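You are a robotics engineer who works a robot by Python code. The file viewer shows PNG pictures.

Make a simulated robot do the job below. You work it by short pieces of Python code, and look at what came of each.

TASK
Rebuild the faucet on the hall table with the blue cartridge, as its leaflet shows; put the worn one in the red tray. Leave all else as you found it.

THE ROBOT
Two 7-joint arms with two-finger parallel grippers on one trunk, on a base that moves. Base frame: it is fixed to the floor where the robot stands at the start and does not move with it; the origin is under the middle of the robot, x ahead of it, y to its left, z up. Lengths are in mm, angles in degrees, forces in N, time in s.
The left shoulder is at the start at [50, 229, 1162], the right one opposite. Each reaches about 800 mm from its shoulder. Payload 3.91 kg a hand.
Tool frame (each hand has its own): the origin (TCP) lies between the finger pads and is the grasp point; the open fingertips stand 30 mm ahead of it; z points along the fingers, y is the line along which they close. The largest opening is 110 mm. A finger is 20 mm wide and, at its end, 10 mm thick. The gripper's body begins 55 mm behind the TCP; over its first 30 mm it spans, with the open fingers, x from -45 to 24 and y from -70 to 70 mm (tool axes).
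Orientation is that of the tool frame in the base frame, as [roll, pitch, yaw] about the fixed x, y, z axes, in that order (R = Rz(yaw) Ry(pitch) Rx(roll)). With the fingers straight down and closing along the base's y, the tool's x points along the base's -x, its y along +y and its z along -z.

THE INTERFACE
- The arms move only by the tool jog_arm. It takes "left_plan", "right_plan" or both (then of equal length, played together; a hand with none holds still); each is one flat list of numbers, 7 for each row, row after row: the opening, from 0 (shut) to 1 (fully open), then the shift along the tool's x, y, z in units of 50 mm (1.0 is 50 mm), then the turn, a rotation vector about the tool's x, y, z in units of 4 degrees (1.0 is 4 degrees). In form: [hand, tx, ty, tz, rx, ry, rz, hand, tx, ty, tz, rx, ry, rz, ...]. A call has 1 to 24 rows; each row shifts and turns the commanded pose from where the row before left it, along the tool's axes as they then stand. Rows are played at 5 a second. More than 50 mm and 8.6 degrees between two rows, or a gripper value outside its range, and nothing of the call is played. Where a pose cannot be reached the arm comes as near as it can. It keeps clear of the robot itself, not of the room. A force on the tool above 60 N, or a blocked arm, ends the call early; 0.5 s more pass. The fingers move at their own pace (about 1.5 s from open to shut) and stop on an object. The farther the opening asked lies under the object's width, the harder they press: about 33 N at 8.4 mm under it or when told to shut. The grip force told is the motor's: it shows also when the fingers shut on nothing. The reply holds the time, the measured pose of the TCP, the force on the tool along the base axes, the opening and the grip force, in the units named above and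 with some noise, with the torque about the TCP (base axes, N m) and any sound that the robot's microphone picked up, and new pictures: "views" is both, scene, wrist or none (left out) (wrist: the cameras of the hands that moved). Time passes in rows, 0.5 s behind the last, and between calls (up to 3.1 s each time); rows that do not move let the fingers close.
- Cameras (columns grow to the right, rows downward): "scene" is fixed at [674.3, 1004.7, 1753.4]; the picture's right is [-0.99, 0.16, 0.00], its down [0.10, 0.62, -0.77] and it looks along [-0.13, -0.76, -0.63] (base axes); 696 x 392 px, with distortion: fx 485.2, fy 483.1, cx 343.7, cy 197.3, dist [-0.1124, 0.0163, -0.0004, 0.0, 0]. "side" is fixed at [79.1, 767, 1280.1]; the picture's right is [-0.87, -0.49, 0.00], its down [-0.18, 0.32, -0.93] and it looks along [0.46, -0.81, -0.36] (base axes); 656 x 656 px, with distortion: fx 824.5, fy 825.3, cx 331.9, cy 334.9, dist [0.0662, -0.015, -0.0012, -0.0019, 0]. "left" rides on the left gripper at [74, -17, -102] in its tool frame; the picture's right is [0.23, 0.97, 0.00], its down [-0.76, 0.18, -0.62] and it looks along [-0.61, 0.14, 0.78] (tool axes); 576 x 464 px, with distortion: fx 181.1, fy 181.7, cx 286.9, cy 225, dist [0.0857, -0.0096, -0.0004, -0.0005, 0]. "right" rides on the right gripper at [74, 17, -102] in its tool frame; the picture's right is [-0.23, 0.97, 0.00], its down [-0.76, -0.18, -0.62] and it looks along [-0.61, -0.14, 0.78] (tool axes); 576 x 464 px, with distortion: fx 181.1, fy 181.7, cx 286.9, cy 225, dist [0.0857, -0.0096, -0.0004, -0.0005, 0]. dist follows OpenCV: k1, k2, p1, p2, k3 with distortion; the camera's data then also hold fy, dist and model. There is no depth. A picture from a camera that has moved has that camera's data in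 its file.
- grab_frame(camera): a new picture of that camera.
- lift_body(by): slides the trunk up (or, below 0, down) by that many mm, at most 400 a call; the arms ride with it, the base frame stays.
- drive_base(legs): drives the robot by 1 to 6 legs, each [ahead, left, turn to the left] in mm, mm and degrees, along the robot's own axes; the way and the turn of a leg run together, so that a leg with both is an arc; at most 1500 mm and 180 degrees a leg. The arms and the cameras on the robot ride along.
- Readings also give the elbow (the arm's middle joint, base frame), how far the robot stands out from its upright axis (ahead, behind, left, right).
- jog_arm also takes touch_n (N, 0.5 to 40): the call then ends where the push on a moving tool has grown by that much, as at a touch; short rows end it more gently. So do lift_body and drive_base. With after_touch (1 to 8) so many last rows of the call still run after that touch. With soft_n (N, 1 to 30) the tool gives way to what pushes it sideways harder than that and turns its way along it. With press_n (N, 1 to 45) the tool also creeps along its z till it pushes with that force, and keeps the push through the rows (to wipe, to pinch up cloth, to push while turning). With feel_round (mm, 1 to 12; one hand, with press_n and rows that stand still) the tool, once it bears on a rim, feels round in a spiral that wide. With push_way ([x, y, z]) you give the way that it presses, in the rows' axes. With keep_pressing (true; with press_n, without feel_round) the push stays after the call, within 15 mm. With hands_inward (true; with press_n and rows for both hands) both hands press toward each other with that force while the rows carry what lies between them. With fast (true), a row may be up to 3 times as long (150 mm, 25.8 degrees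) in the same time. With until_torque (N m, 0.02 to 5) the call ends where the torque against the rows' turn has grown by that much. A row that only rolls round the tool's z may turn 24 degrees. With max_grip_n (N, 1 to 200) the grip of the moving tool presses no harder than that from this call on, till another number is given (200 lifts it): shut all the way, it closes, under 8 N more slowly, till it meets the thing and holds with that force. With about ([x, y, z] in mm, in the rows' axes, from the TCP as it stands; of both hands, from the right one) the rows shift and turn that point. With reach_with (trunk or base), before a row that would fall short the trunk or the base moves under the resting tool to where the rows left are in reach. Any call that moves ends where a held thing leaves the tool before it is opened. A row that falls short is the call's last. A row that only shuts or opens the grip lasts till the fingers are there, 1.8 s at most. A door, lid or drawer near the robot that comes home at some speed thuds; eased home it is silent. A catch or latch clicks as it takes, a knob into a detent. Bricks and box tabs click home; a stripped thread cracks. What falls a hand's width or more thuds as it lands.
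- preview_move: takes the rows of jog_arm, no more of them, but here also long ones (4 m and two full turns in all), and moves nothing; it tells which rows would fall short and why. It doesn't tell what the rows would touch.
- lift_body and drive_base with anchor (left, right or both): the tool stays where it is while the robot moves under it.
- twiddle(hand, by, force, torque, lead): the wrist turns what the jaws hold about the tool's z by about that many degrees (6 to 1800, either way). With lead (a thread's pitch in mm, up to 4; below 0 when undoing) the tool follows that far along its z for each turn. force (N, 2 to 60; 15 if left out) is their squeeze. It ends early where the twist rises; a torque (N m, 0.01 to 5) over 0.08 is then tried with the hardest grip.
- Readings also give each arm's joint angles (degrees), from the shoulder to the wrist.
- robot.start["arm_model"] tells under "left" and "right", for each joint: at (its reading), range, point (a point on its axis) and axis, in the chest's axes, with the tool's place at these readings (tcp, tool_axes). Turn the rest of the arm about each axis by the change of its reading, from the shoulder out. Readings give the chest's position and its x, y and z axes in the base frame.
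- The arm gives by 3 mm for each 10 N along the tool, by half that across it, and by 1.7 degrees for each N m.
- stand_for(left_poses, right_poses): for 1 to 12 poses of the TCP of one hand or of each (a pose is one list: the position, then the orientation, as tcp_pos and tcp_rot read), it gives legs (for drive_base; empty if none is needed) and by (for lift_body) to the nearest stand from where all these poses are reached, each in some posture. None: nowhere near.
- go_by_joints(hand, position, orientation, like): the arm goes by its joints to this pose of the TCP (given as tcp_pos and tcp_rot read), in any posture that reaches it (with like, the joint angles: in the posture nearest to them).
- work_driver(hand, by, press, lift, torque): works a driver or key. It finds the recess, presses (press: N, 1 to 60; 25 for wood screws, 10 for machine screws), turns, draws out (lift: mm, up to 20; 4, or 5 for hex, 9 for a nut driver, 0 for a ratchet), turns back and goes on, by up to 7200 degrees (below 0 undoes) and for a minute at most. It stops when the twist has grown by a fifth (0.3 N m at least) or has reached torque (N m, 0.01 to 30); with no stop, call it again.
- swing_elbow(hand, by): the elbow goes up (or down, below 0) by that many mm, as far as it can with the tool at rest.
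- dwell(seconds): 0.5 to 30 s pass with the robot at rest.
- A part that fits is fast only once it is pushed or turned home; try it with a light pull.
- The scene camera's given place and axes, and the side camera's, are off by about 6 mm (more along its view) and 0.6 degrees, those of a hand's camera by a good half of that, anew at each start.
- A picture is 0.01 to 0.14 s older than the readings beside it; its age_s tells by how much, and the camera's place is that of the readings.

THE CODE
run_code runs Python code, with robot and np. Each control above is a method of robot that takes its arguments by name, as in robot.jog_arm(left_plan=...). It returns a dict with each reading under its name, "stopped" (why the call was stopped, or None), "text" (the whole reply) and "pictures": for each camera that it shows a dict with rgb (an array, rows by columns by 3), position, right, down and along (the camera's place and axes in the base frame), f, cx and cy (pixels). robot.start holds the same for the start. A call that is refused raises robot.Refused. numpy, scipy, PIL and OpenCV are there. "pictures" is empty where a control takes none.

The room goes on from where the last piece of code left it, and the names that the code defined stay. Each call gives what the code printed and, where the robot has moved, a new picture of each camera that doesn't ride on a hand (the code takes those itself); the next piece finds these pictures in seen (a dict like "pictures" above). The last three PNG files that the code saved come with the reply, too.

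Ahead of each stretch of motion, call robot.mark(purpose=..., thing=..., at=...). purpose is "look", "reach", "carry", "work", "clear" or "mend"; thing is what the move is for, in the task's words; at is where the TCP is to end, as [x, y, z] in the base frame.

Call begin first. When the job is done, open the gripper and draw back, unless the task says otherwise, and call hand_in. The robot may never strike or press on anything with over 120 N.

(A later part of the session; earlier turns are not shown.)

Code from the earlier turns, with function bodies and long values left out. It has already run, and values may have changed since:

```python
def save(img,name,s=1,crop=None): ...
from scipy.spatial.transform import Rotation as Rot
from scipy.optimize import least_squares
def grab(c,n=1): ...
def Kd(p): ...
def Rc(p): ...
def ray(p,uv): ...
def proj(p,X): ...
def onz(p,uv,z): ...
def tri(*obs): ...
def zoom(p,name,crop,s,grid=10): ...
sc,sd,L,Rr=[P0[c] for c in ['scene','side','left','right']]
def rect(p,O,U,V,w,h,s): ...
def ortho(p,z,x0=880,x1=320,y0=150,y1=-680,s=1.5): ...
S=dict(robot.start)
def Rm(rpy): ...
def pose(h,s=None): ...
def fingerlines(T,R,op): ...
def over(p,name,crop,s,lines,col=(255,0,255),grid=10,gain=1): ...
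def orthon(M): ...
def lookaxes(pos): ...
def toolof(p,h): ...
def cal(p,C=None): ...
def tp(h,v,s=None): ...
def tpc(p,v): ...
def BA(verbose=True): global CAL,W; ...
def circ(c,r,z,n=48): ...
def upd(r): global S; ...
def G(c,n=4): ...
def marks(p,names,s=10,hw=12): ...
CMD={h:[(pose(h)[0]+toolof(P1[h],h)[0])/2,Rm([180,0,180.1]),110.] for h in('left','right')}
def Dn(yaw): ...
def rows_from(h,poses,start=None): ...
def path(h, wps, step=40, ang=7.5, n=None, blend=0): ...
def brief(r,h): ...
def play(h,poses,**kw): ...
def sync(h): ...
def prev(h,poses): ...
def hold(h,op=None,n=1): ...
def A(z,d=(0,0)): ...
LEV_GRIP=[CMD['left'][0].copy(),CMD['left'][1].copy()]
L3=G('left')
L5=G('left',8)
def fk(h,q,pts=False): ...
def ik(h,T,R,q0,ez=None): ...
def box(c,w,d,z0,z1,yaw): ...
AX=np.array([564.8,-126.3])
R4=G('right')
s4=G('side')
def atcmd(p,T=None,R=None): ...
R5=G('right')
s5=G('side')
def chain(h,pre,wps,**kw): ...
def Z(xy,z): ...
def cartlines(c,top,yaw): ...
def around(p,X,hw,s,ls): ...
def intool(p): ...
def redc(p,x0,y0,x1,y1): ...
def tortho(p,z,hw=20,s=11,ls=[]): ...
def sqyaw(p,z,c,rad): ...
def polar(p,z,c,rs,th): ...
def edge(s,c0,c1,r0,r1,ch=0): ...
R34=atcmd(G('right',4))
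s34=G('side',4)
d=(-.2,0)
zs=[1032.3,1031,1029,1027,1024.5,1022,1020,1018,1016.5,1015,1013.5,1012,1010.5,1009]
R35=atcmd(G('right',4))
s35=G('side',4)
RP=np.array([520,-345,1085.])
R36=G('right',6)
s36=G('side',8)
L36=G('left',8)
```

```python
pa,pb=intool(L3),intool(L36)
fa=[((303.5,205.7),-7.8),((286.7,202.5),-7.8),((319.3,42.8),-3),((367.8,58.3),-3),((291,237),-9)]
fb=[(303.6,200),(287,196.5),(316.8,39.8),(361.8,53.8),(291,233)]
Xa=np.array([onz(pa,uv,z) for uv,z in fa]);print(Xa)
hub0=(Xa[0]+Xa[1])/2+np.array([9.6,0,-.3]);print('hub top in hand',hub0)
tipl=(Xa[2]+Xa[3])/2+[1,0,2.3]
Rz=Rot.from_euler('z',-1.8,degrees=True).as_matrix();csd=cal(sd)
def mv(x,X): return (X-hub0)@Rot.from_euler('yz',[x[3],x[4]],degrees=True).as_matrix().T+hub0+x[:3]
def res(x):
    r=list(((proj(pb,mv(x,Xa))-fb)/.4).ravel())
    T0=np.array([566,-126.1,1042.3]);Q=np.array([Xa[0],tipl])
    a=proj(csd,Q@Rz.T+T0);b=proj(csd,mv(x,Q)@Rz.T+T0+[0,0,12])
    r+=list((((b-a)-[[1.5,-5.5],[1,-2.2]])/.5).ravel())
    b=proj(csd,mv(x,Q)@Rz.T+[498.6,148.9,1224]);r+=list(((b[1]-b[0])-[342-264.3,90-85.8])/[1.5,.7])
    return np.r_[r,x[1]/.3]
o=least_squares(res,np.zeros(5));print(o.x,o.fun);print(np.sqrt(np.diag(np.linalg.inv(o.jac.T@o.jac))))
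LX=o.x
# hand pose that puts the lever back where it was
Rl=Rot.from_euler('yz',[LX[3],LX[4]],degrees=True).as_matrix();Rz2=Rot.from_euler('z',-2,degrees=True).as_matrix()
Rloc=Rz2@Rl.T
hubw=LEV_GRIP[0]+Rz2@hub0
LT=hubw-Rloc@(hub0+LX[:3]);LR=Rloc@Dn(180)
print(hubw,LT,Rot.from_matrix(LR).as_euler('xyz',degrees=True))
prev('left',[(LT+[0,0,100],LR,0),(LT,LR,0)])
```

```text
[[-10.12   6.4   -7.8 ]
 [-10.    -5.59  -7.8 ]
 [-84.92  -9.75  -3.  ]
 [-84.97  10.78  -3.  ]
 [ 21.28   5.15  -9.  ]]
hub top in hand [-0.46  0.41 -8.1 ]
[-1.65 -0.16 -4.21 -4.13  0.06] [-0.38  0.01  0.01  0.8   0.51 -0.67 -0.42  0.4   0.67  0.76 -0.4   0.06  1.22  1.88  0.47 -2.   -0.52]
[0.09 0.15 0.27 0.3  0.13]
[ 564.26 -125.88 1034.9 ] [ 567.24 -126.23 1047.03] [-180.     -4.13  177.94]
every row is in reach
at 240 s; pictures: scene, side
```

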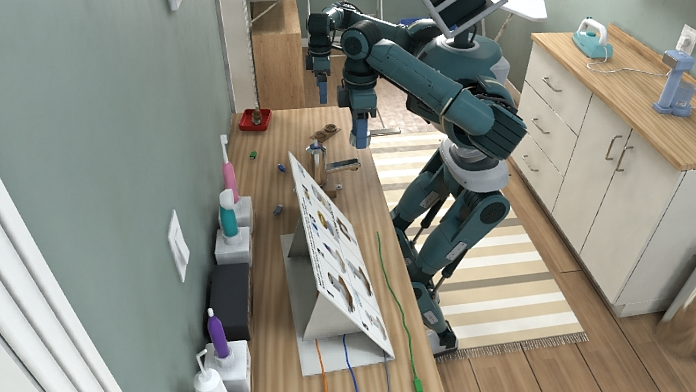

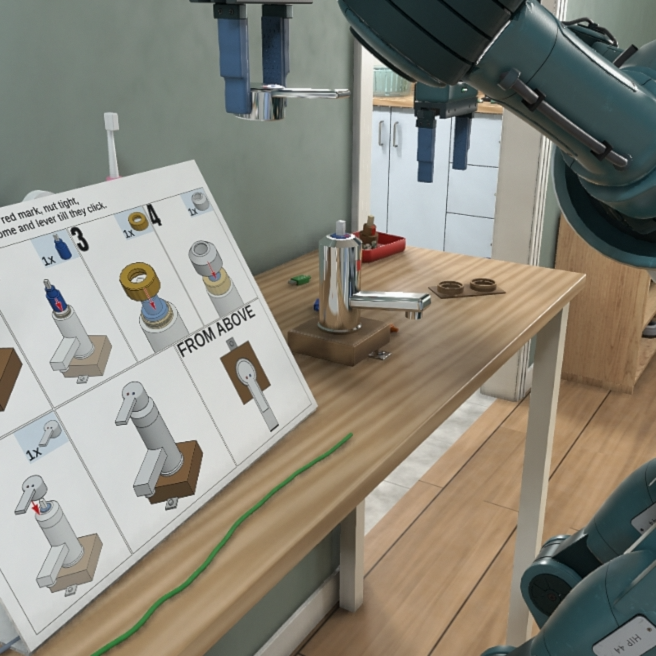

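```python
robot.mark(purpose='carry',thing='faucet lever',at=[float(v) for v in LT])
up=lambda z,d=(0,0):LT+np.array([d[0],d[1],z])
r=play('left',path('left',[(up(95),LR,0),(up(28),LR,0)],step=38,blend=1.2)+[(up(22),LR,0)]*2)
s38=G('side',8);L38=G('left',4);R38=G('right',6);print(fk('left',S['left_joint angles'])[0],toolof(L38,'left')[0])
ls=[circ(AX,22,1034+22),circ(AX,22,1009.5+22),circ(AX,27.1,1000.7),circ(AX,18,1007.7)]
u,v=proj(cal(R38),A(1025))[0].astype(int);print(u,v)
save(np.hstack([over(cal(s38),None,(312,185,412,255),8,ls),zoom(s38,None,(312,185,412,255),8)]),'a.png')
save(np.hstack([over(cal(R38),None,(440,v-60,576,v+60),5,ls),zoom(R38,None,(440,v-60,576,v+60),5)]),'b.png')
over(cal(atcmd(L38)),'c.png',(245,130,345,240),8,ls)
```

```text
t 243.2 stopped: None
   left_tcp_pos: [568.0, -126.5, 1068.0]
   left_tcp_rot: [-179.7, -4.0, 178.2]
   left_wrist_force: [0.1, 0.2, -0.9]
   left_ft_torque: [0.01, -0.01, -0.02]
   left_opening: 44.0
   left_grasp_force: 32.5
   left_joint angles: [121.6, 20.6, -113.4, 93.5, -57.0, 80.2, -118.8]
  >> left joints allow a turn about the tool's z of: [60.0, -310.0]
[ 566.66 -126.44 1070.44] [ 566.74 -127.87 1067.4 ]
576 163
at 243 s; pictures: scene, side, a.png, b.png, c.png
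```

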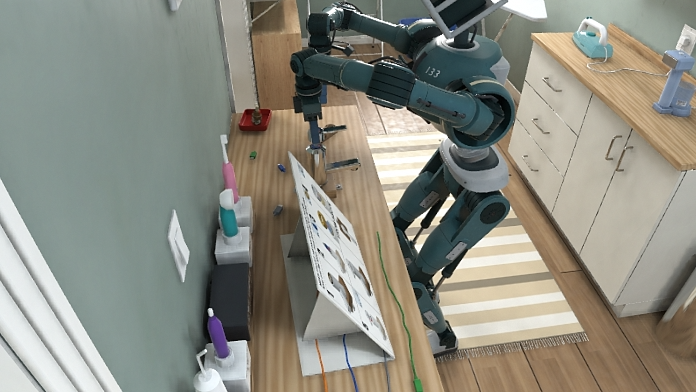

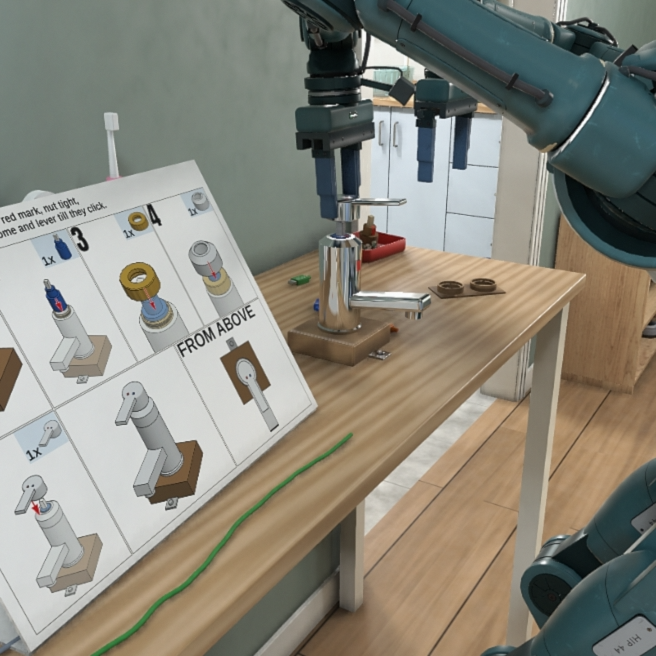

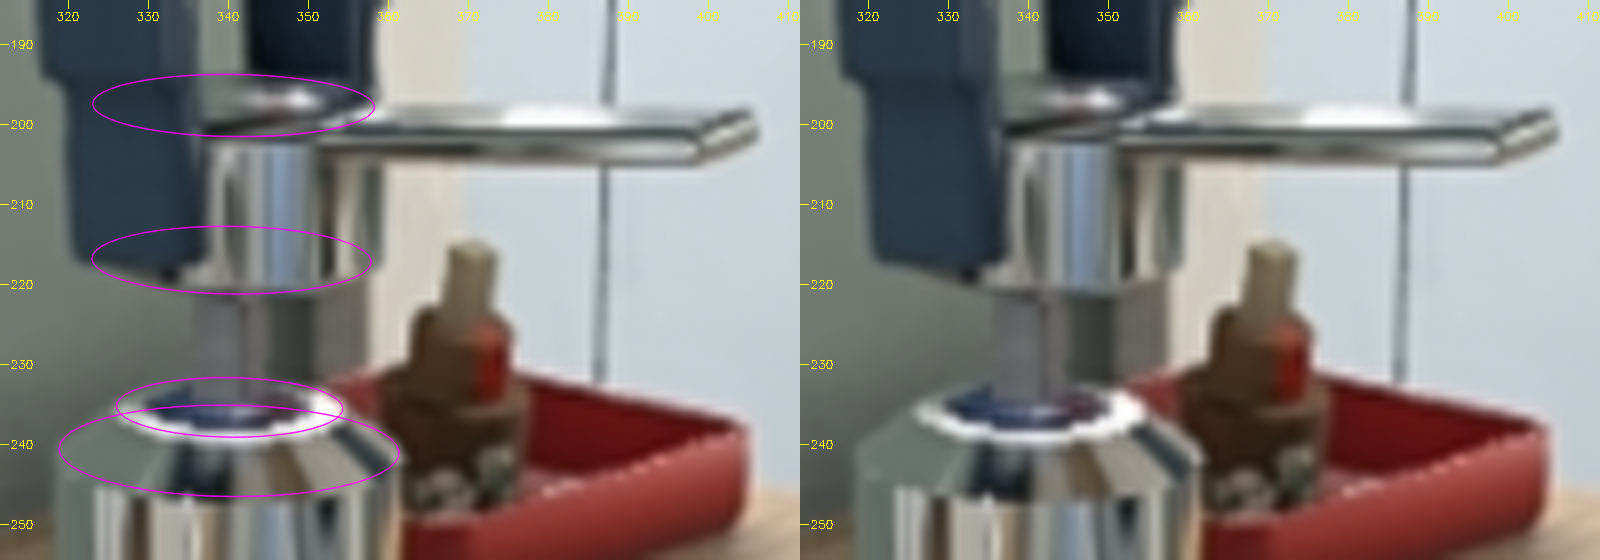

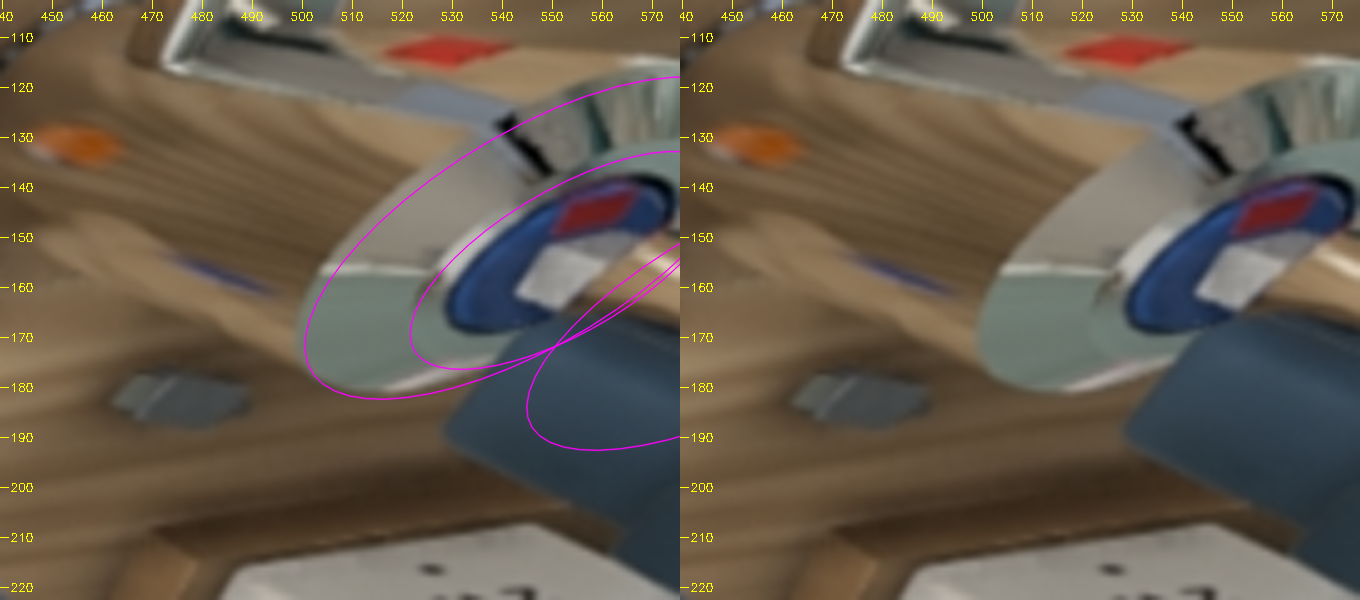

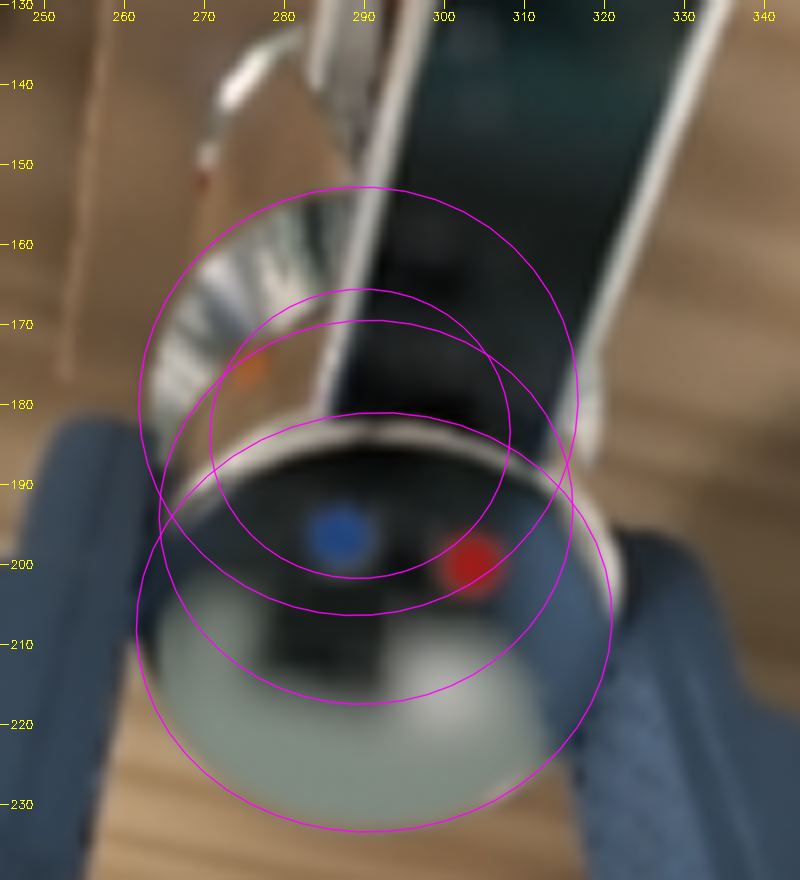

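```python
dl=(.8,1.2)
robot.mark(purpose='carry',thing='faucet lever',at=[float(v) for v in up(0,dl)])
zs=[21,19,17.5,16,14.5,12.5,10,7.5,5,3,1.5,0,-1.5,-3,-4.5]
r=play('left',[(up(z,dl),LR,0) for z in zs],touch_n=7)
s39=G('side',6);L39=G('left',4);print(fk('left',S['left_joint angles'])[0])
save(np.vstack([np.hstack([zoom(s,None,(312,195,412,255),8),zoom(p,None,(250,175,335,235),8)]) for s,p in((sd,L38),(s39,L39))]),'a.png')
```

```text
t 246.6 stopped: stopped in row 15 (left hand): the force on the tool changed by as much as was asked; the commanded pose now lies on the row's line, as far along as the tool got
   left_tcp_pos: [567.9, -126.0, 1046.9]
   left_tcp_rot: [-179.6, -3.9, 178.2]
   left_wrist_force: [0.3, 2.3, -2.1]
   left_ft_torque: [-0.1, -0.1, 0.02]
   left_opening: 44.0
   left_grasp_force: 32.6
   left_joint angles: [119.5, 20.9, -114.2, 94.7, -59.2, 77.9, -118.0]
  >> left joints allow a turn about the tool's z of: [60.0, -310.0]
  >> heard: snap
  >> stopped in row 15 (left hand): the force on the tool changed by as much as was asked; the commanded pose now lies on the row's line, as far along as the tool got
[ 567.48 -125.45 1049.22]
at 247 s; pictures: scene, side, a.png
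```

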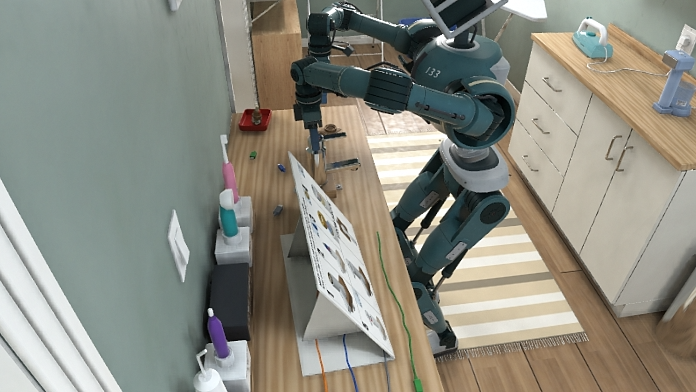

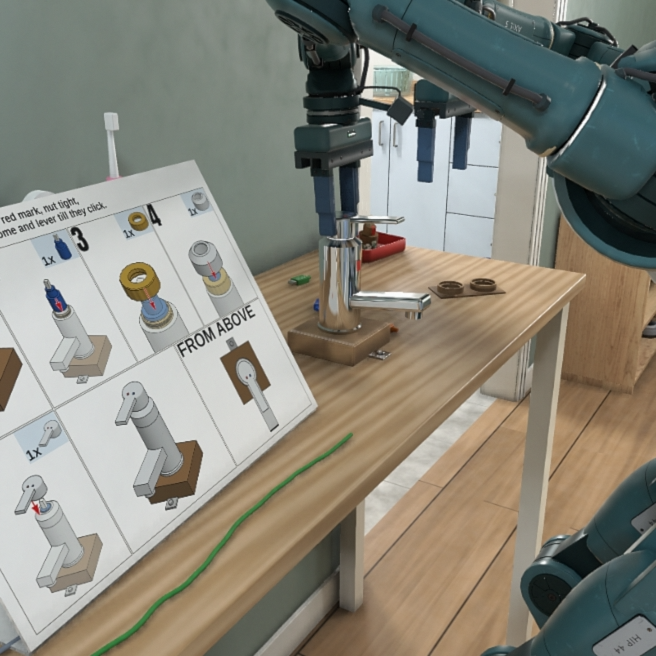

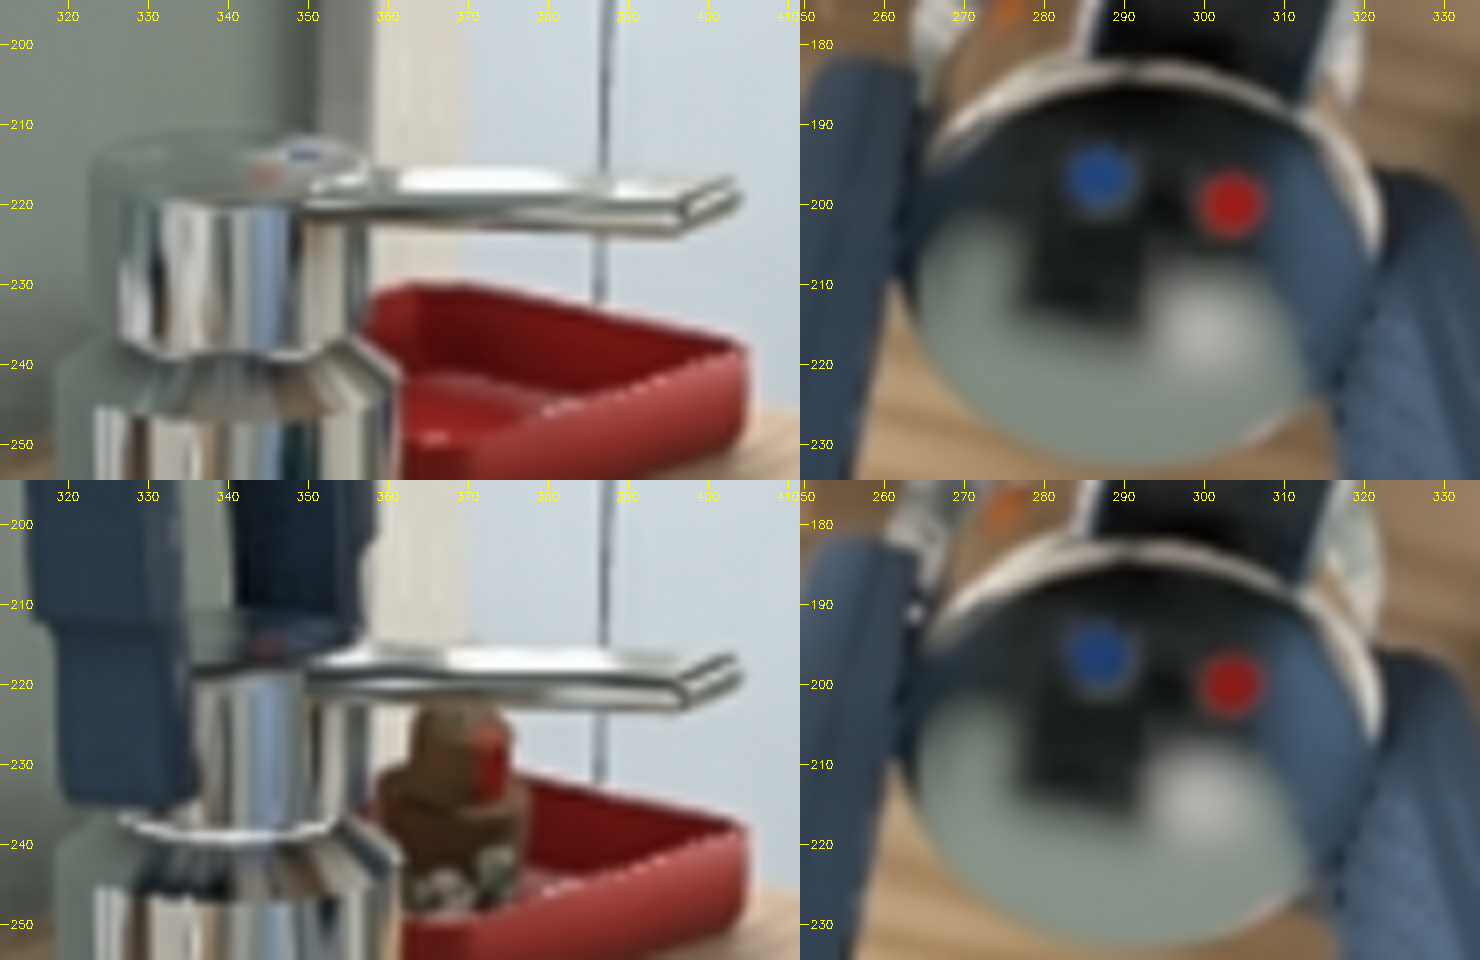

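```python
CMD['left']=[up(0.7,dl),LR,0]
robot.mark(purpose='work',thing='faucet lever',at=[float(v) for v in up(0,dl)])
r=play('left',[(up(z,dl),LR,0) for z in (-1,-2.5,-3.3,-3.3,-3.3)])
s40=G('side',4);L40=G('left')
r=play('left',[(up(z,dl),LR,0) for z in (-1,.5,1.6,1.6,1.6)])
s41=G('side',4);L41=G('left')
save(np.vstack([np.hstack([zoom(s,None,(312,205,412,250),8),zoom(p,None,(250,175,335,220),8)]) for s,p in((sd,L38),(s40,L40),(s41,L41))]),'a.png')
```

```text
t 247.7 stopped: None
   left_tcp_pos: [567.9, -126.0, 1046.8]
   left_tcp_rot: [-179.6, -3.9, 178.2]
   left_wrist_force: [-0.7, 3.8, 6.9]
   left_mean force: [0.05, 4.16, 6.26]
   left_ft_torque: [0.01, -0.02, -0.04]
   left_opening: 44.0
   left_grasp_force: 32.3
   left_joint angles: [119.4, 20.9, -114.2, 94.6, -59.3, 78.0, -118.1]
  >> left joints allow a turn about the tool's z of: [60.0, -310.0]
t 248.8 stopped: None
   left_tcp_pos: [567.9, -126.0, 1046.8]
   left_tcp_rot: [-179.5, -4.0, 178.3]
   left_wrist_force: [0.8, 5.4, -1.4]
   left_mean force: [0.17, 5.69, -2.1]
   left_ft_torque: [0.04, -0.08, 0.01]
   left_opening: 44.0
   left_grasp_force: 32.9
   left_joint angles: [119.4, 20.8, -114.1, 94.7, -59.3, 78.1, -118.0]
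  >> left joints allow a turn about the tool's z of: [60.0, -310.0]
at 249 s; pictures: scene, side, a.png
```

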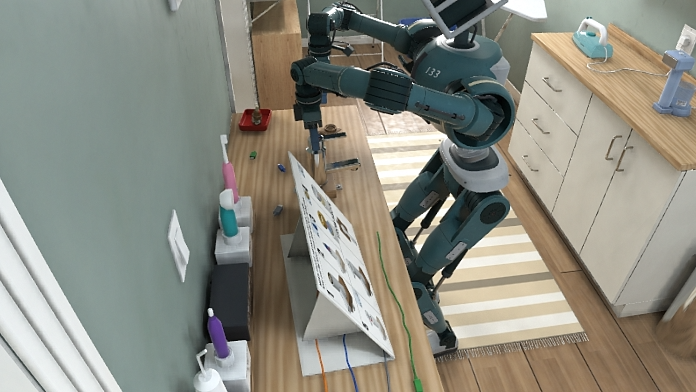

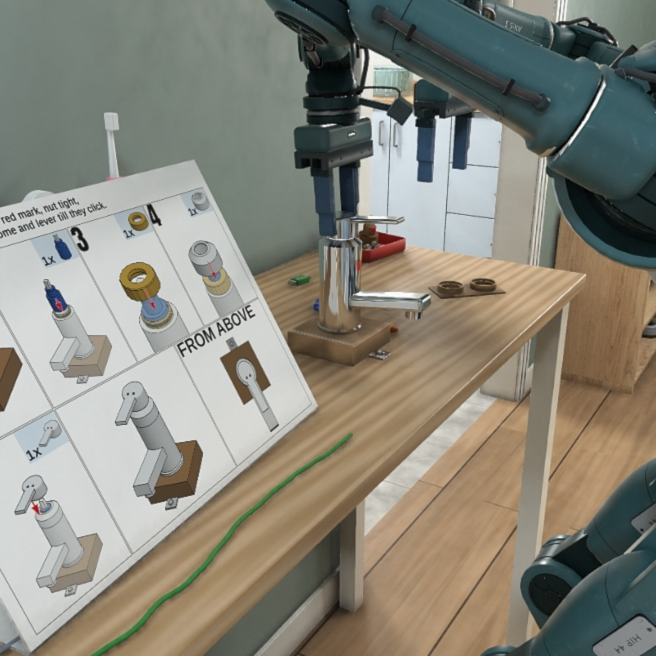

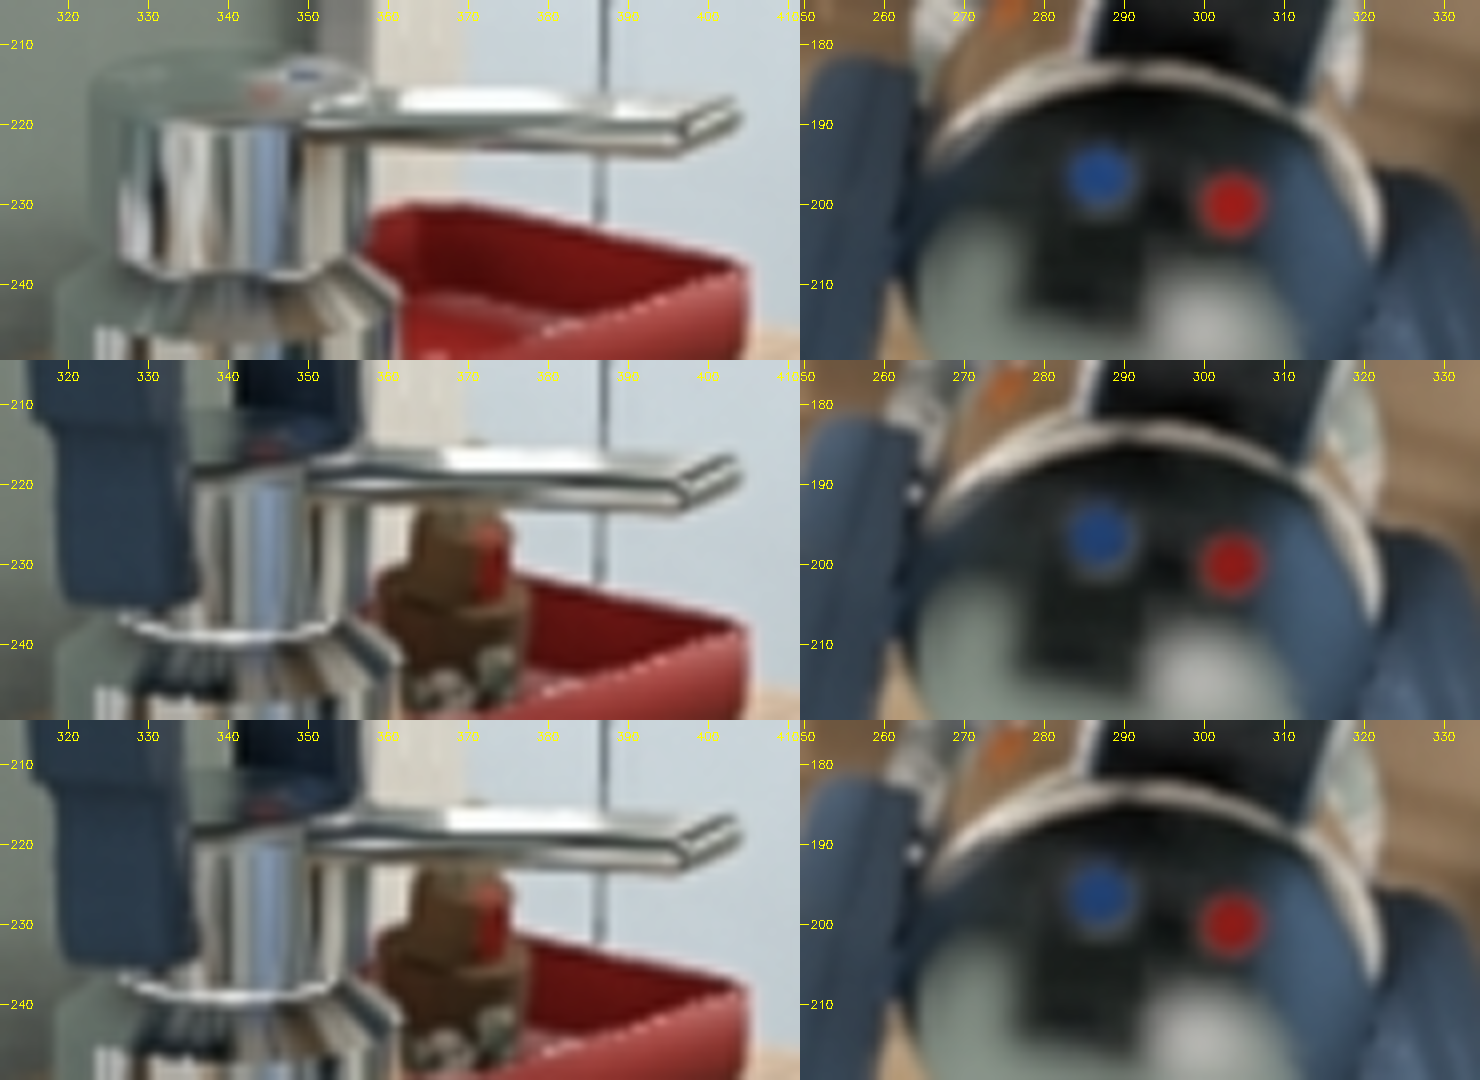

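```python
dl2=(.8,1.8)
r=play('left',[(up(z,dl2),LR,0) for z in (2.4,3.1,3.1,3.1)])
s42=G('side',4)
if 'heard' not in r['text'] and S['left_mean force'][2]<-3:
    LP=np.array([500,20,1190.])
    robot.mark(purpose='clear',thing='faucet lever',at=list(LP))
    r=play('left',[(up(1.2,dl2),LR,0),(up(1.2,dl2),LR,66)])
    r=play('left',path('left',[(up(85,dl2),None,80),(LP,Dn(178),110)],step=34,blend=.8))
s43=G('side',8);c43=G('scene',6);L43=G('left',4);R43=G('right',4)
save(np.hstack([zoom(s,None,(280,200,440,370),5) for s in (sd,s43)]),'a.png')
save(L43,'b.png',2);save(R43,'c.png',2)
```

```text
t 249.7 stopped: None
   left_tcp_pos: [567.9, -126.0, 1046.8]
   left_tcp_rot: [-179.5, -4.0, 178.3]
   left_wrist_force: [2.6, 0.5, -6.0]
   left_mean force: [2.65, 1.32, -5.53]
   left_ft_torque: [-0.07, -0.12, 0.01]
   left_opening: 44.0
   left_grasp_force: 32.8
   left_joint angles: [119.5, 21.0, -114.1, 94.8, -59.3, 78.0, -117.9]
  >> left joints allow a turn about the tool's z of: [60.0, -310.0]
t 250.6 stopped: None
   left_tcp_pos: [567.4, -126.4, 1048.1]
   left_tcp_rot: [179.9, -4.0, 178.2]
   left_wrist_force: [0.6, -1.0, 0.2]
   left_ft_torque: [-0.01, 0.01, 0.0]
   left_opening: 66.1
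   left_grasp_force: 0.0
   left_joint angles: [119.5, 20.6, -114.1, 94.6, -59.4, 78.3, -117.7]
  >> left joints allow a turn about the tool's z of: [60.0, -310.0]
  >> heard: pop
t 252.9 stopped: None
   left_tcp_pos: [498.3, 19.2, 1189.9]
   left_tcp_rot: [-180.0, 0.2, 178.3]
   left_wrist_force: [-0.2, 0.8, 0.4]
   left_ft_torque: [0.01, -0.02, 0.0]
   left_opening: 110.2
   left_grasp_force: 0.0
   left_joint angles: [139.6, 48.2, -109.1, 108.1, -54.0, 98.5, -124.8]
  >> left joints allow a turn about the tool's z of: [50.0, -310.0]
  >> heard: snap
at 253 s; pictures: scene, side, a.png, b.png, c.png
```

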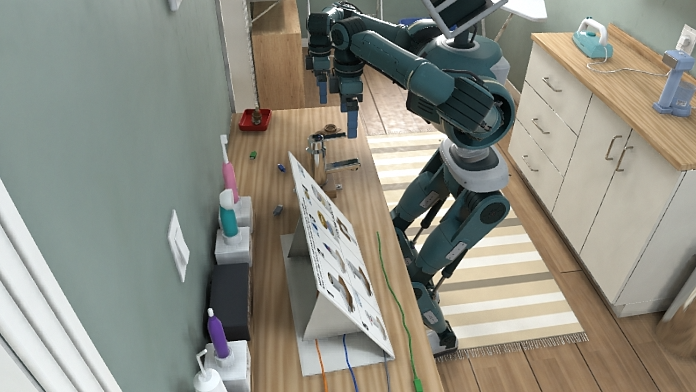

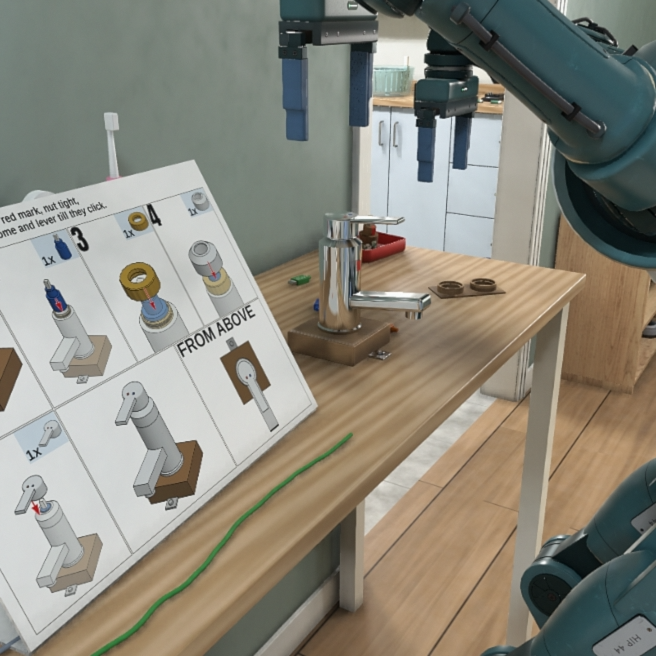

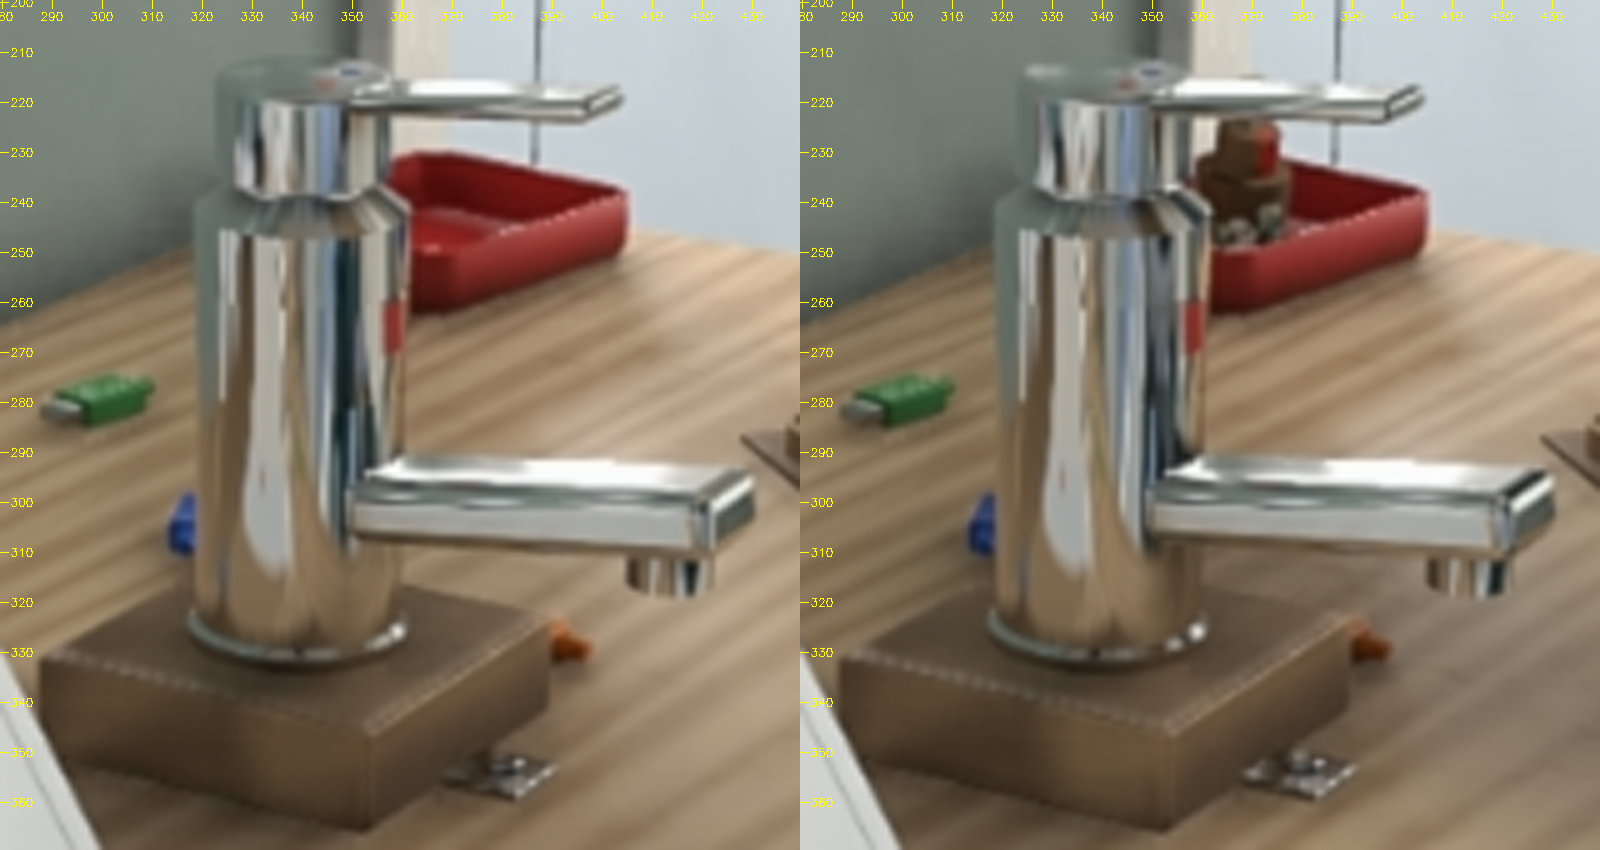

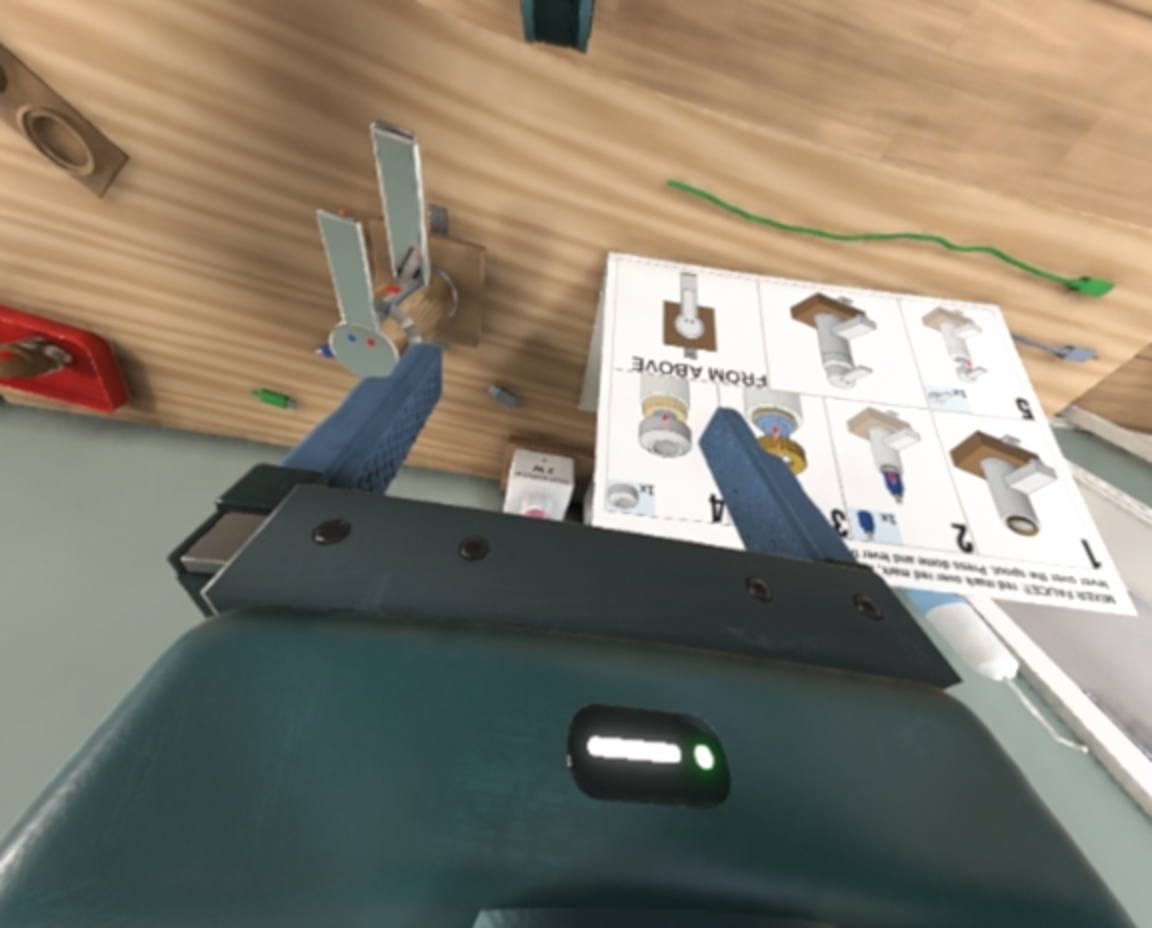

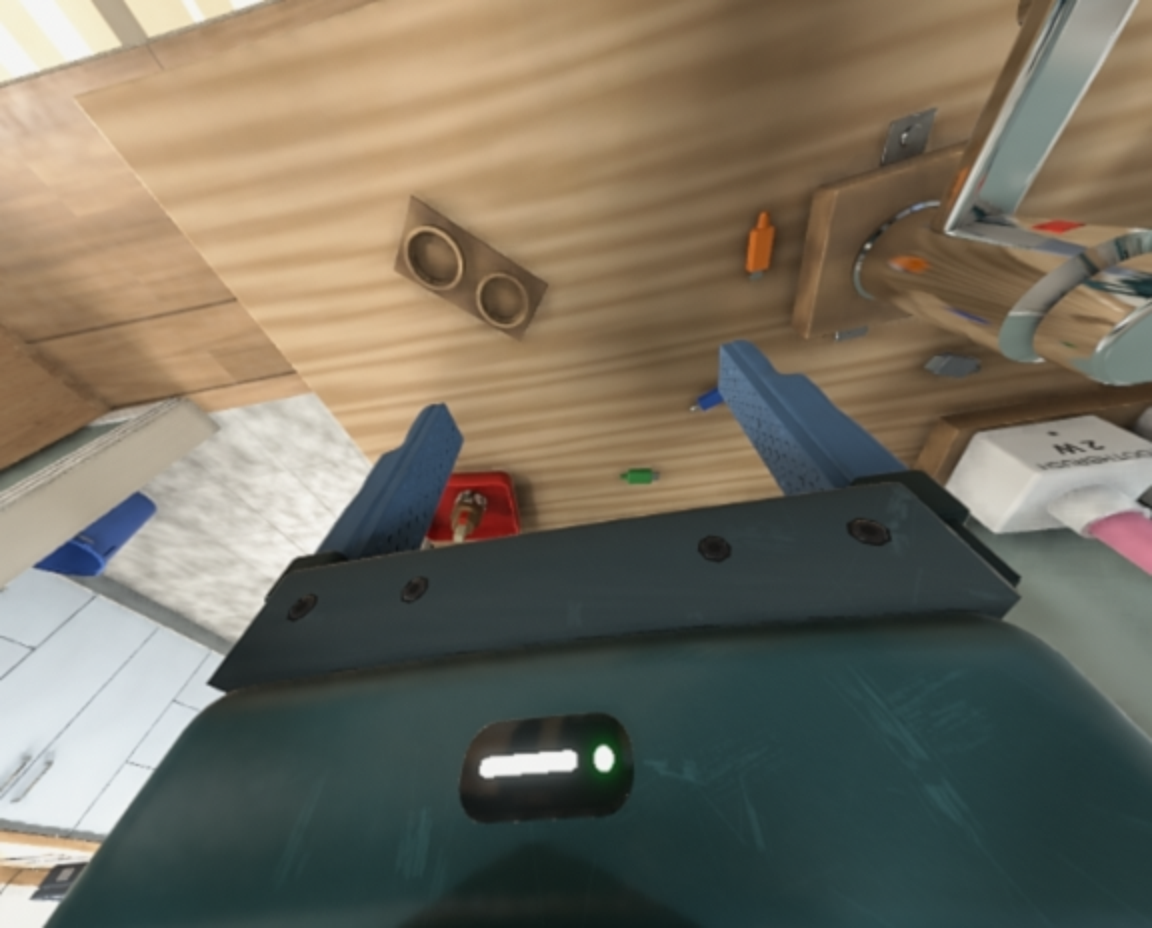

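```python
s44=G('side',10);c44=G('scene',8)
np.set_printoptions(precision=0,linewidth=200)
for nm,s in (('start',sd),('held',s42),('now',s44)): print(nm,'tip',edge(s,389,395,213,228,2),'hub',edge(s,343,347,212,224,2),'base',edge(s,338,342,234,250,0))
np.set_printoptions(precision=2)
save(np.vstack([zoom(s,None,(312,205,412,270),9) for s in (sd,s44)]),'a.png')
save(np.hstack([zoom(s,None,(180,95,440,392),3,0) for s in (sc,c44)]),'b.png')
```

```text
start tip [216. 215. 213. 205. 206. 223. 222. 124. 133. 168. 118. 138. 207. 214. 214.] hub [102. 122. 146. 131. 114. 110. 114. 119. 120. 154. 160. 160.] base [128. 127. 126. 126. 124.  84.  80.  85.  92.  98. 105. 110. 113. 116. 121. 121.]
held tip [216. 216. 214. 194. 170. 172. 140.  72. 139. 163. 120. 178. 210. 212. 213.] hub [ 45.  54.  62.  57.  56.  46.  80. 120. 134. 155. 158. 157.] base [107. 107. 104. 100. 132. 210. 140.  80.  73.  68.  59.  42.  37.  62. 119. 122.]
now tip [216. 215. 213. 208. 215. 231. 226. 125. 134. 172. 135. 130. 207. 215. 214.] hub [112. 123. 133. 126. 108. 104. 120. 115. 109. 146. 151. 151.] base [115. 114. 114. 114. 117. 103. 102.  88.  92.  98. 105. 110. 113. 116. 121. 121.]
at 253 s; pictures: a.png, b.png
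```

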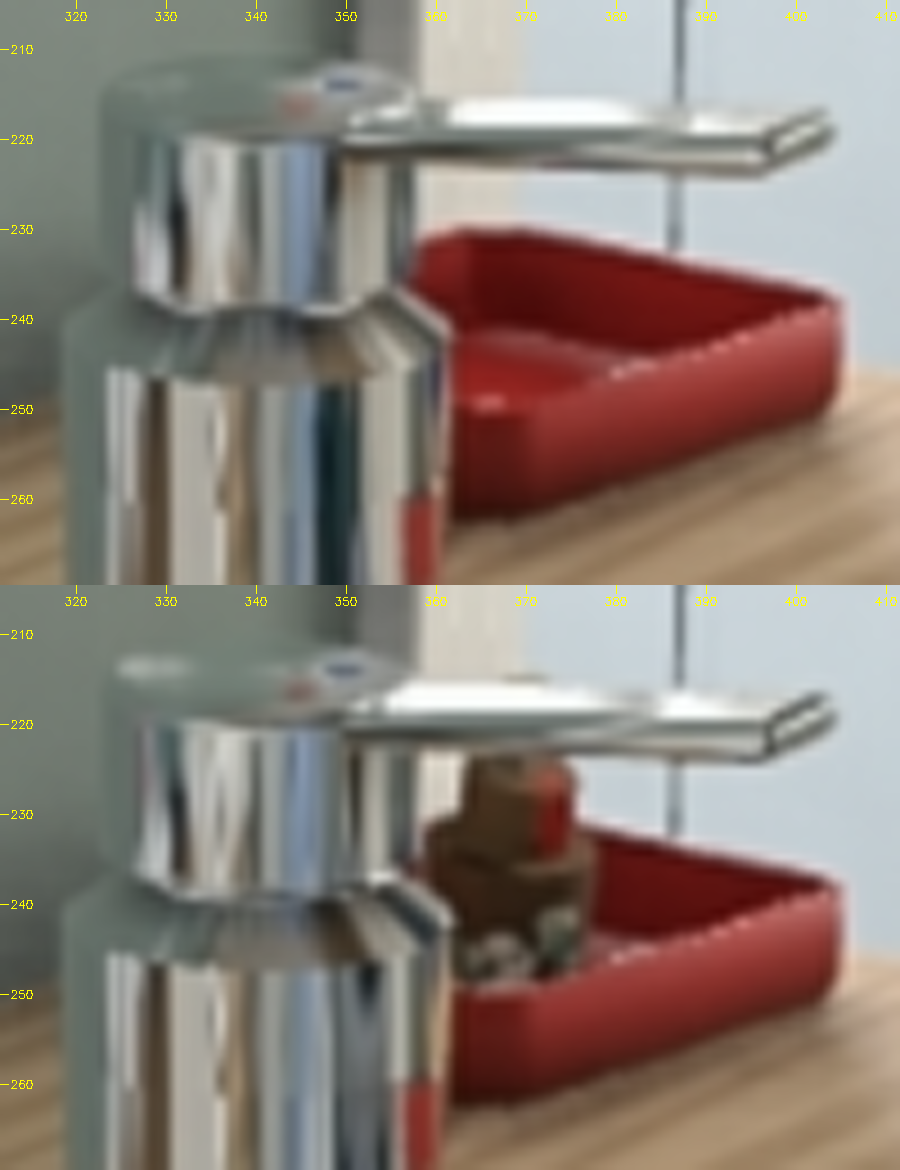

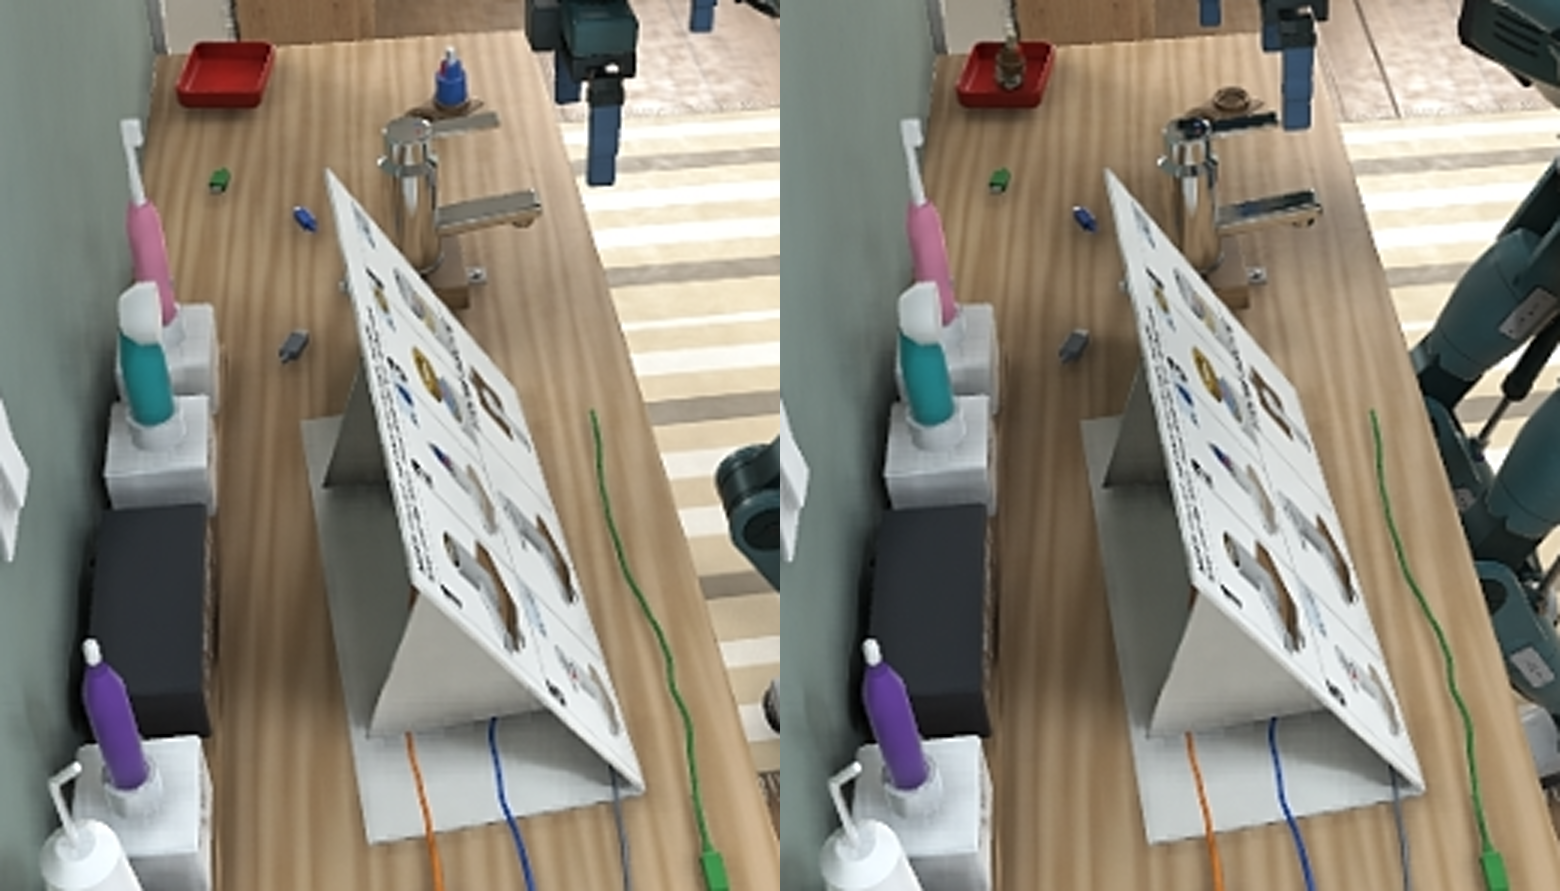

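Request:
hand_in()

```text
Handed in.
```

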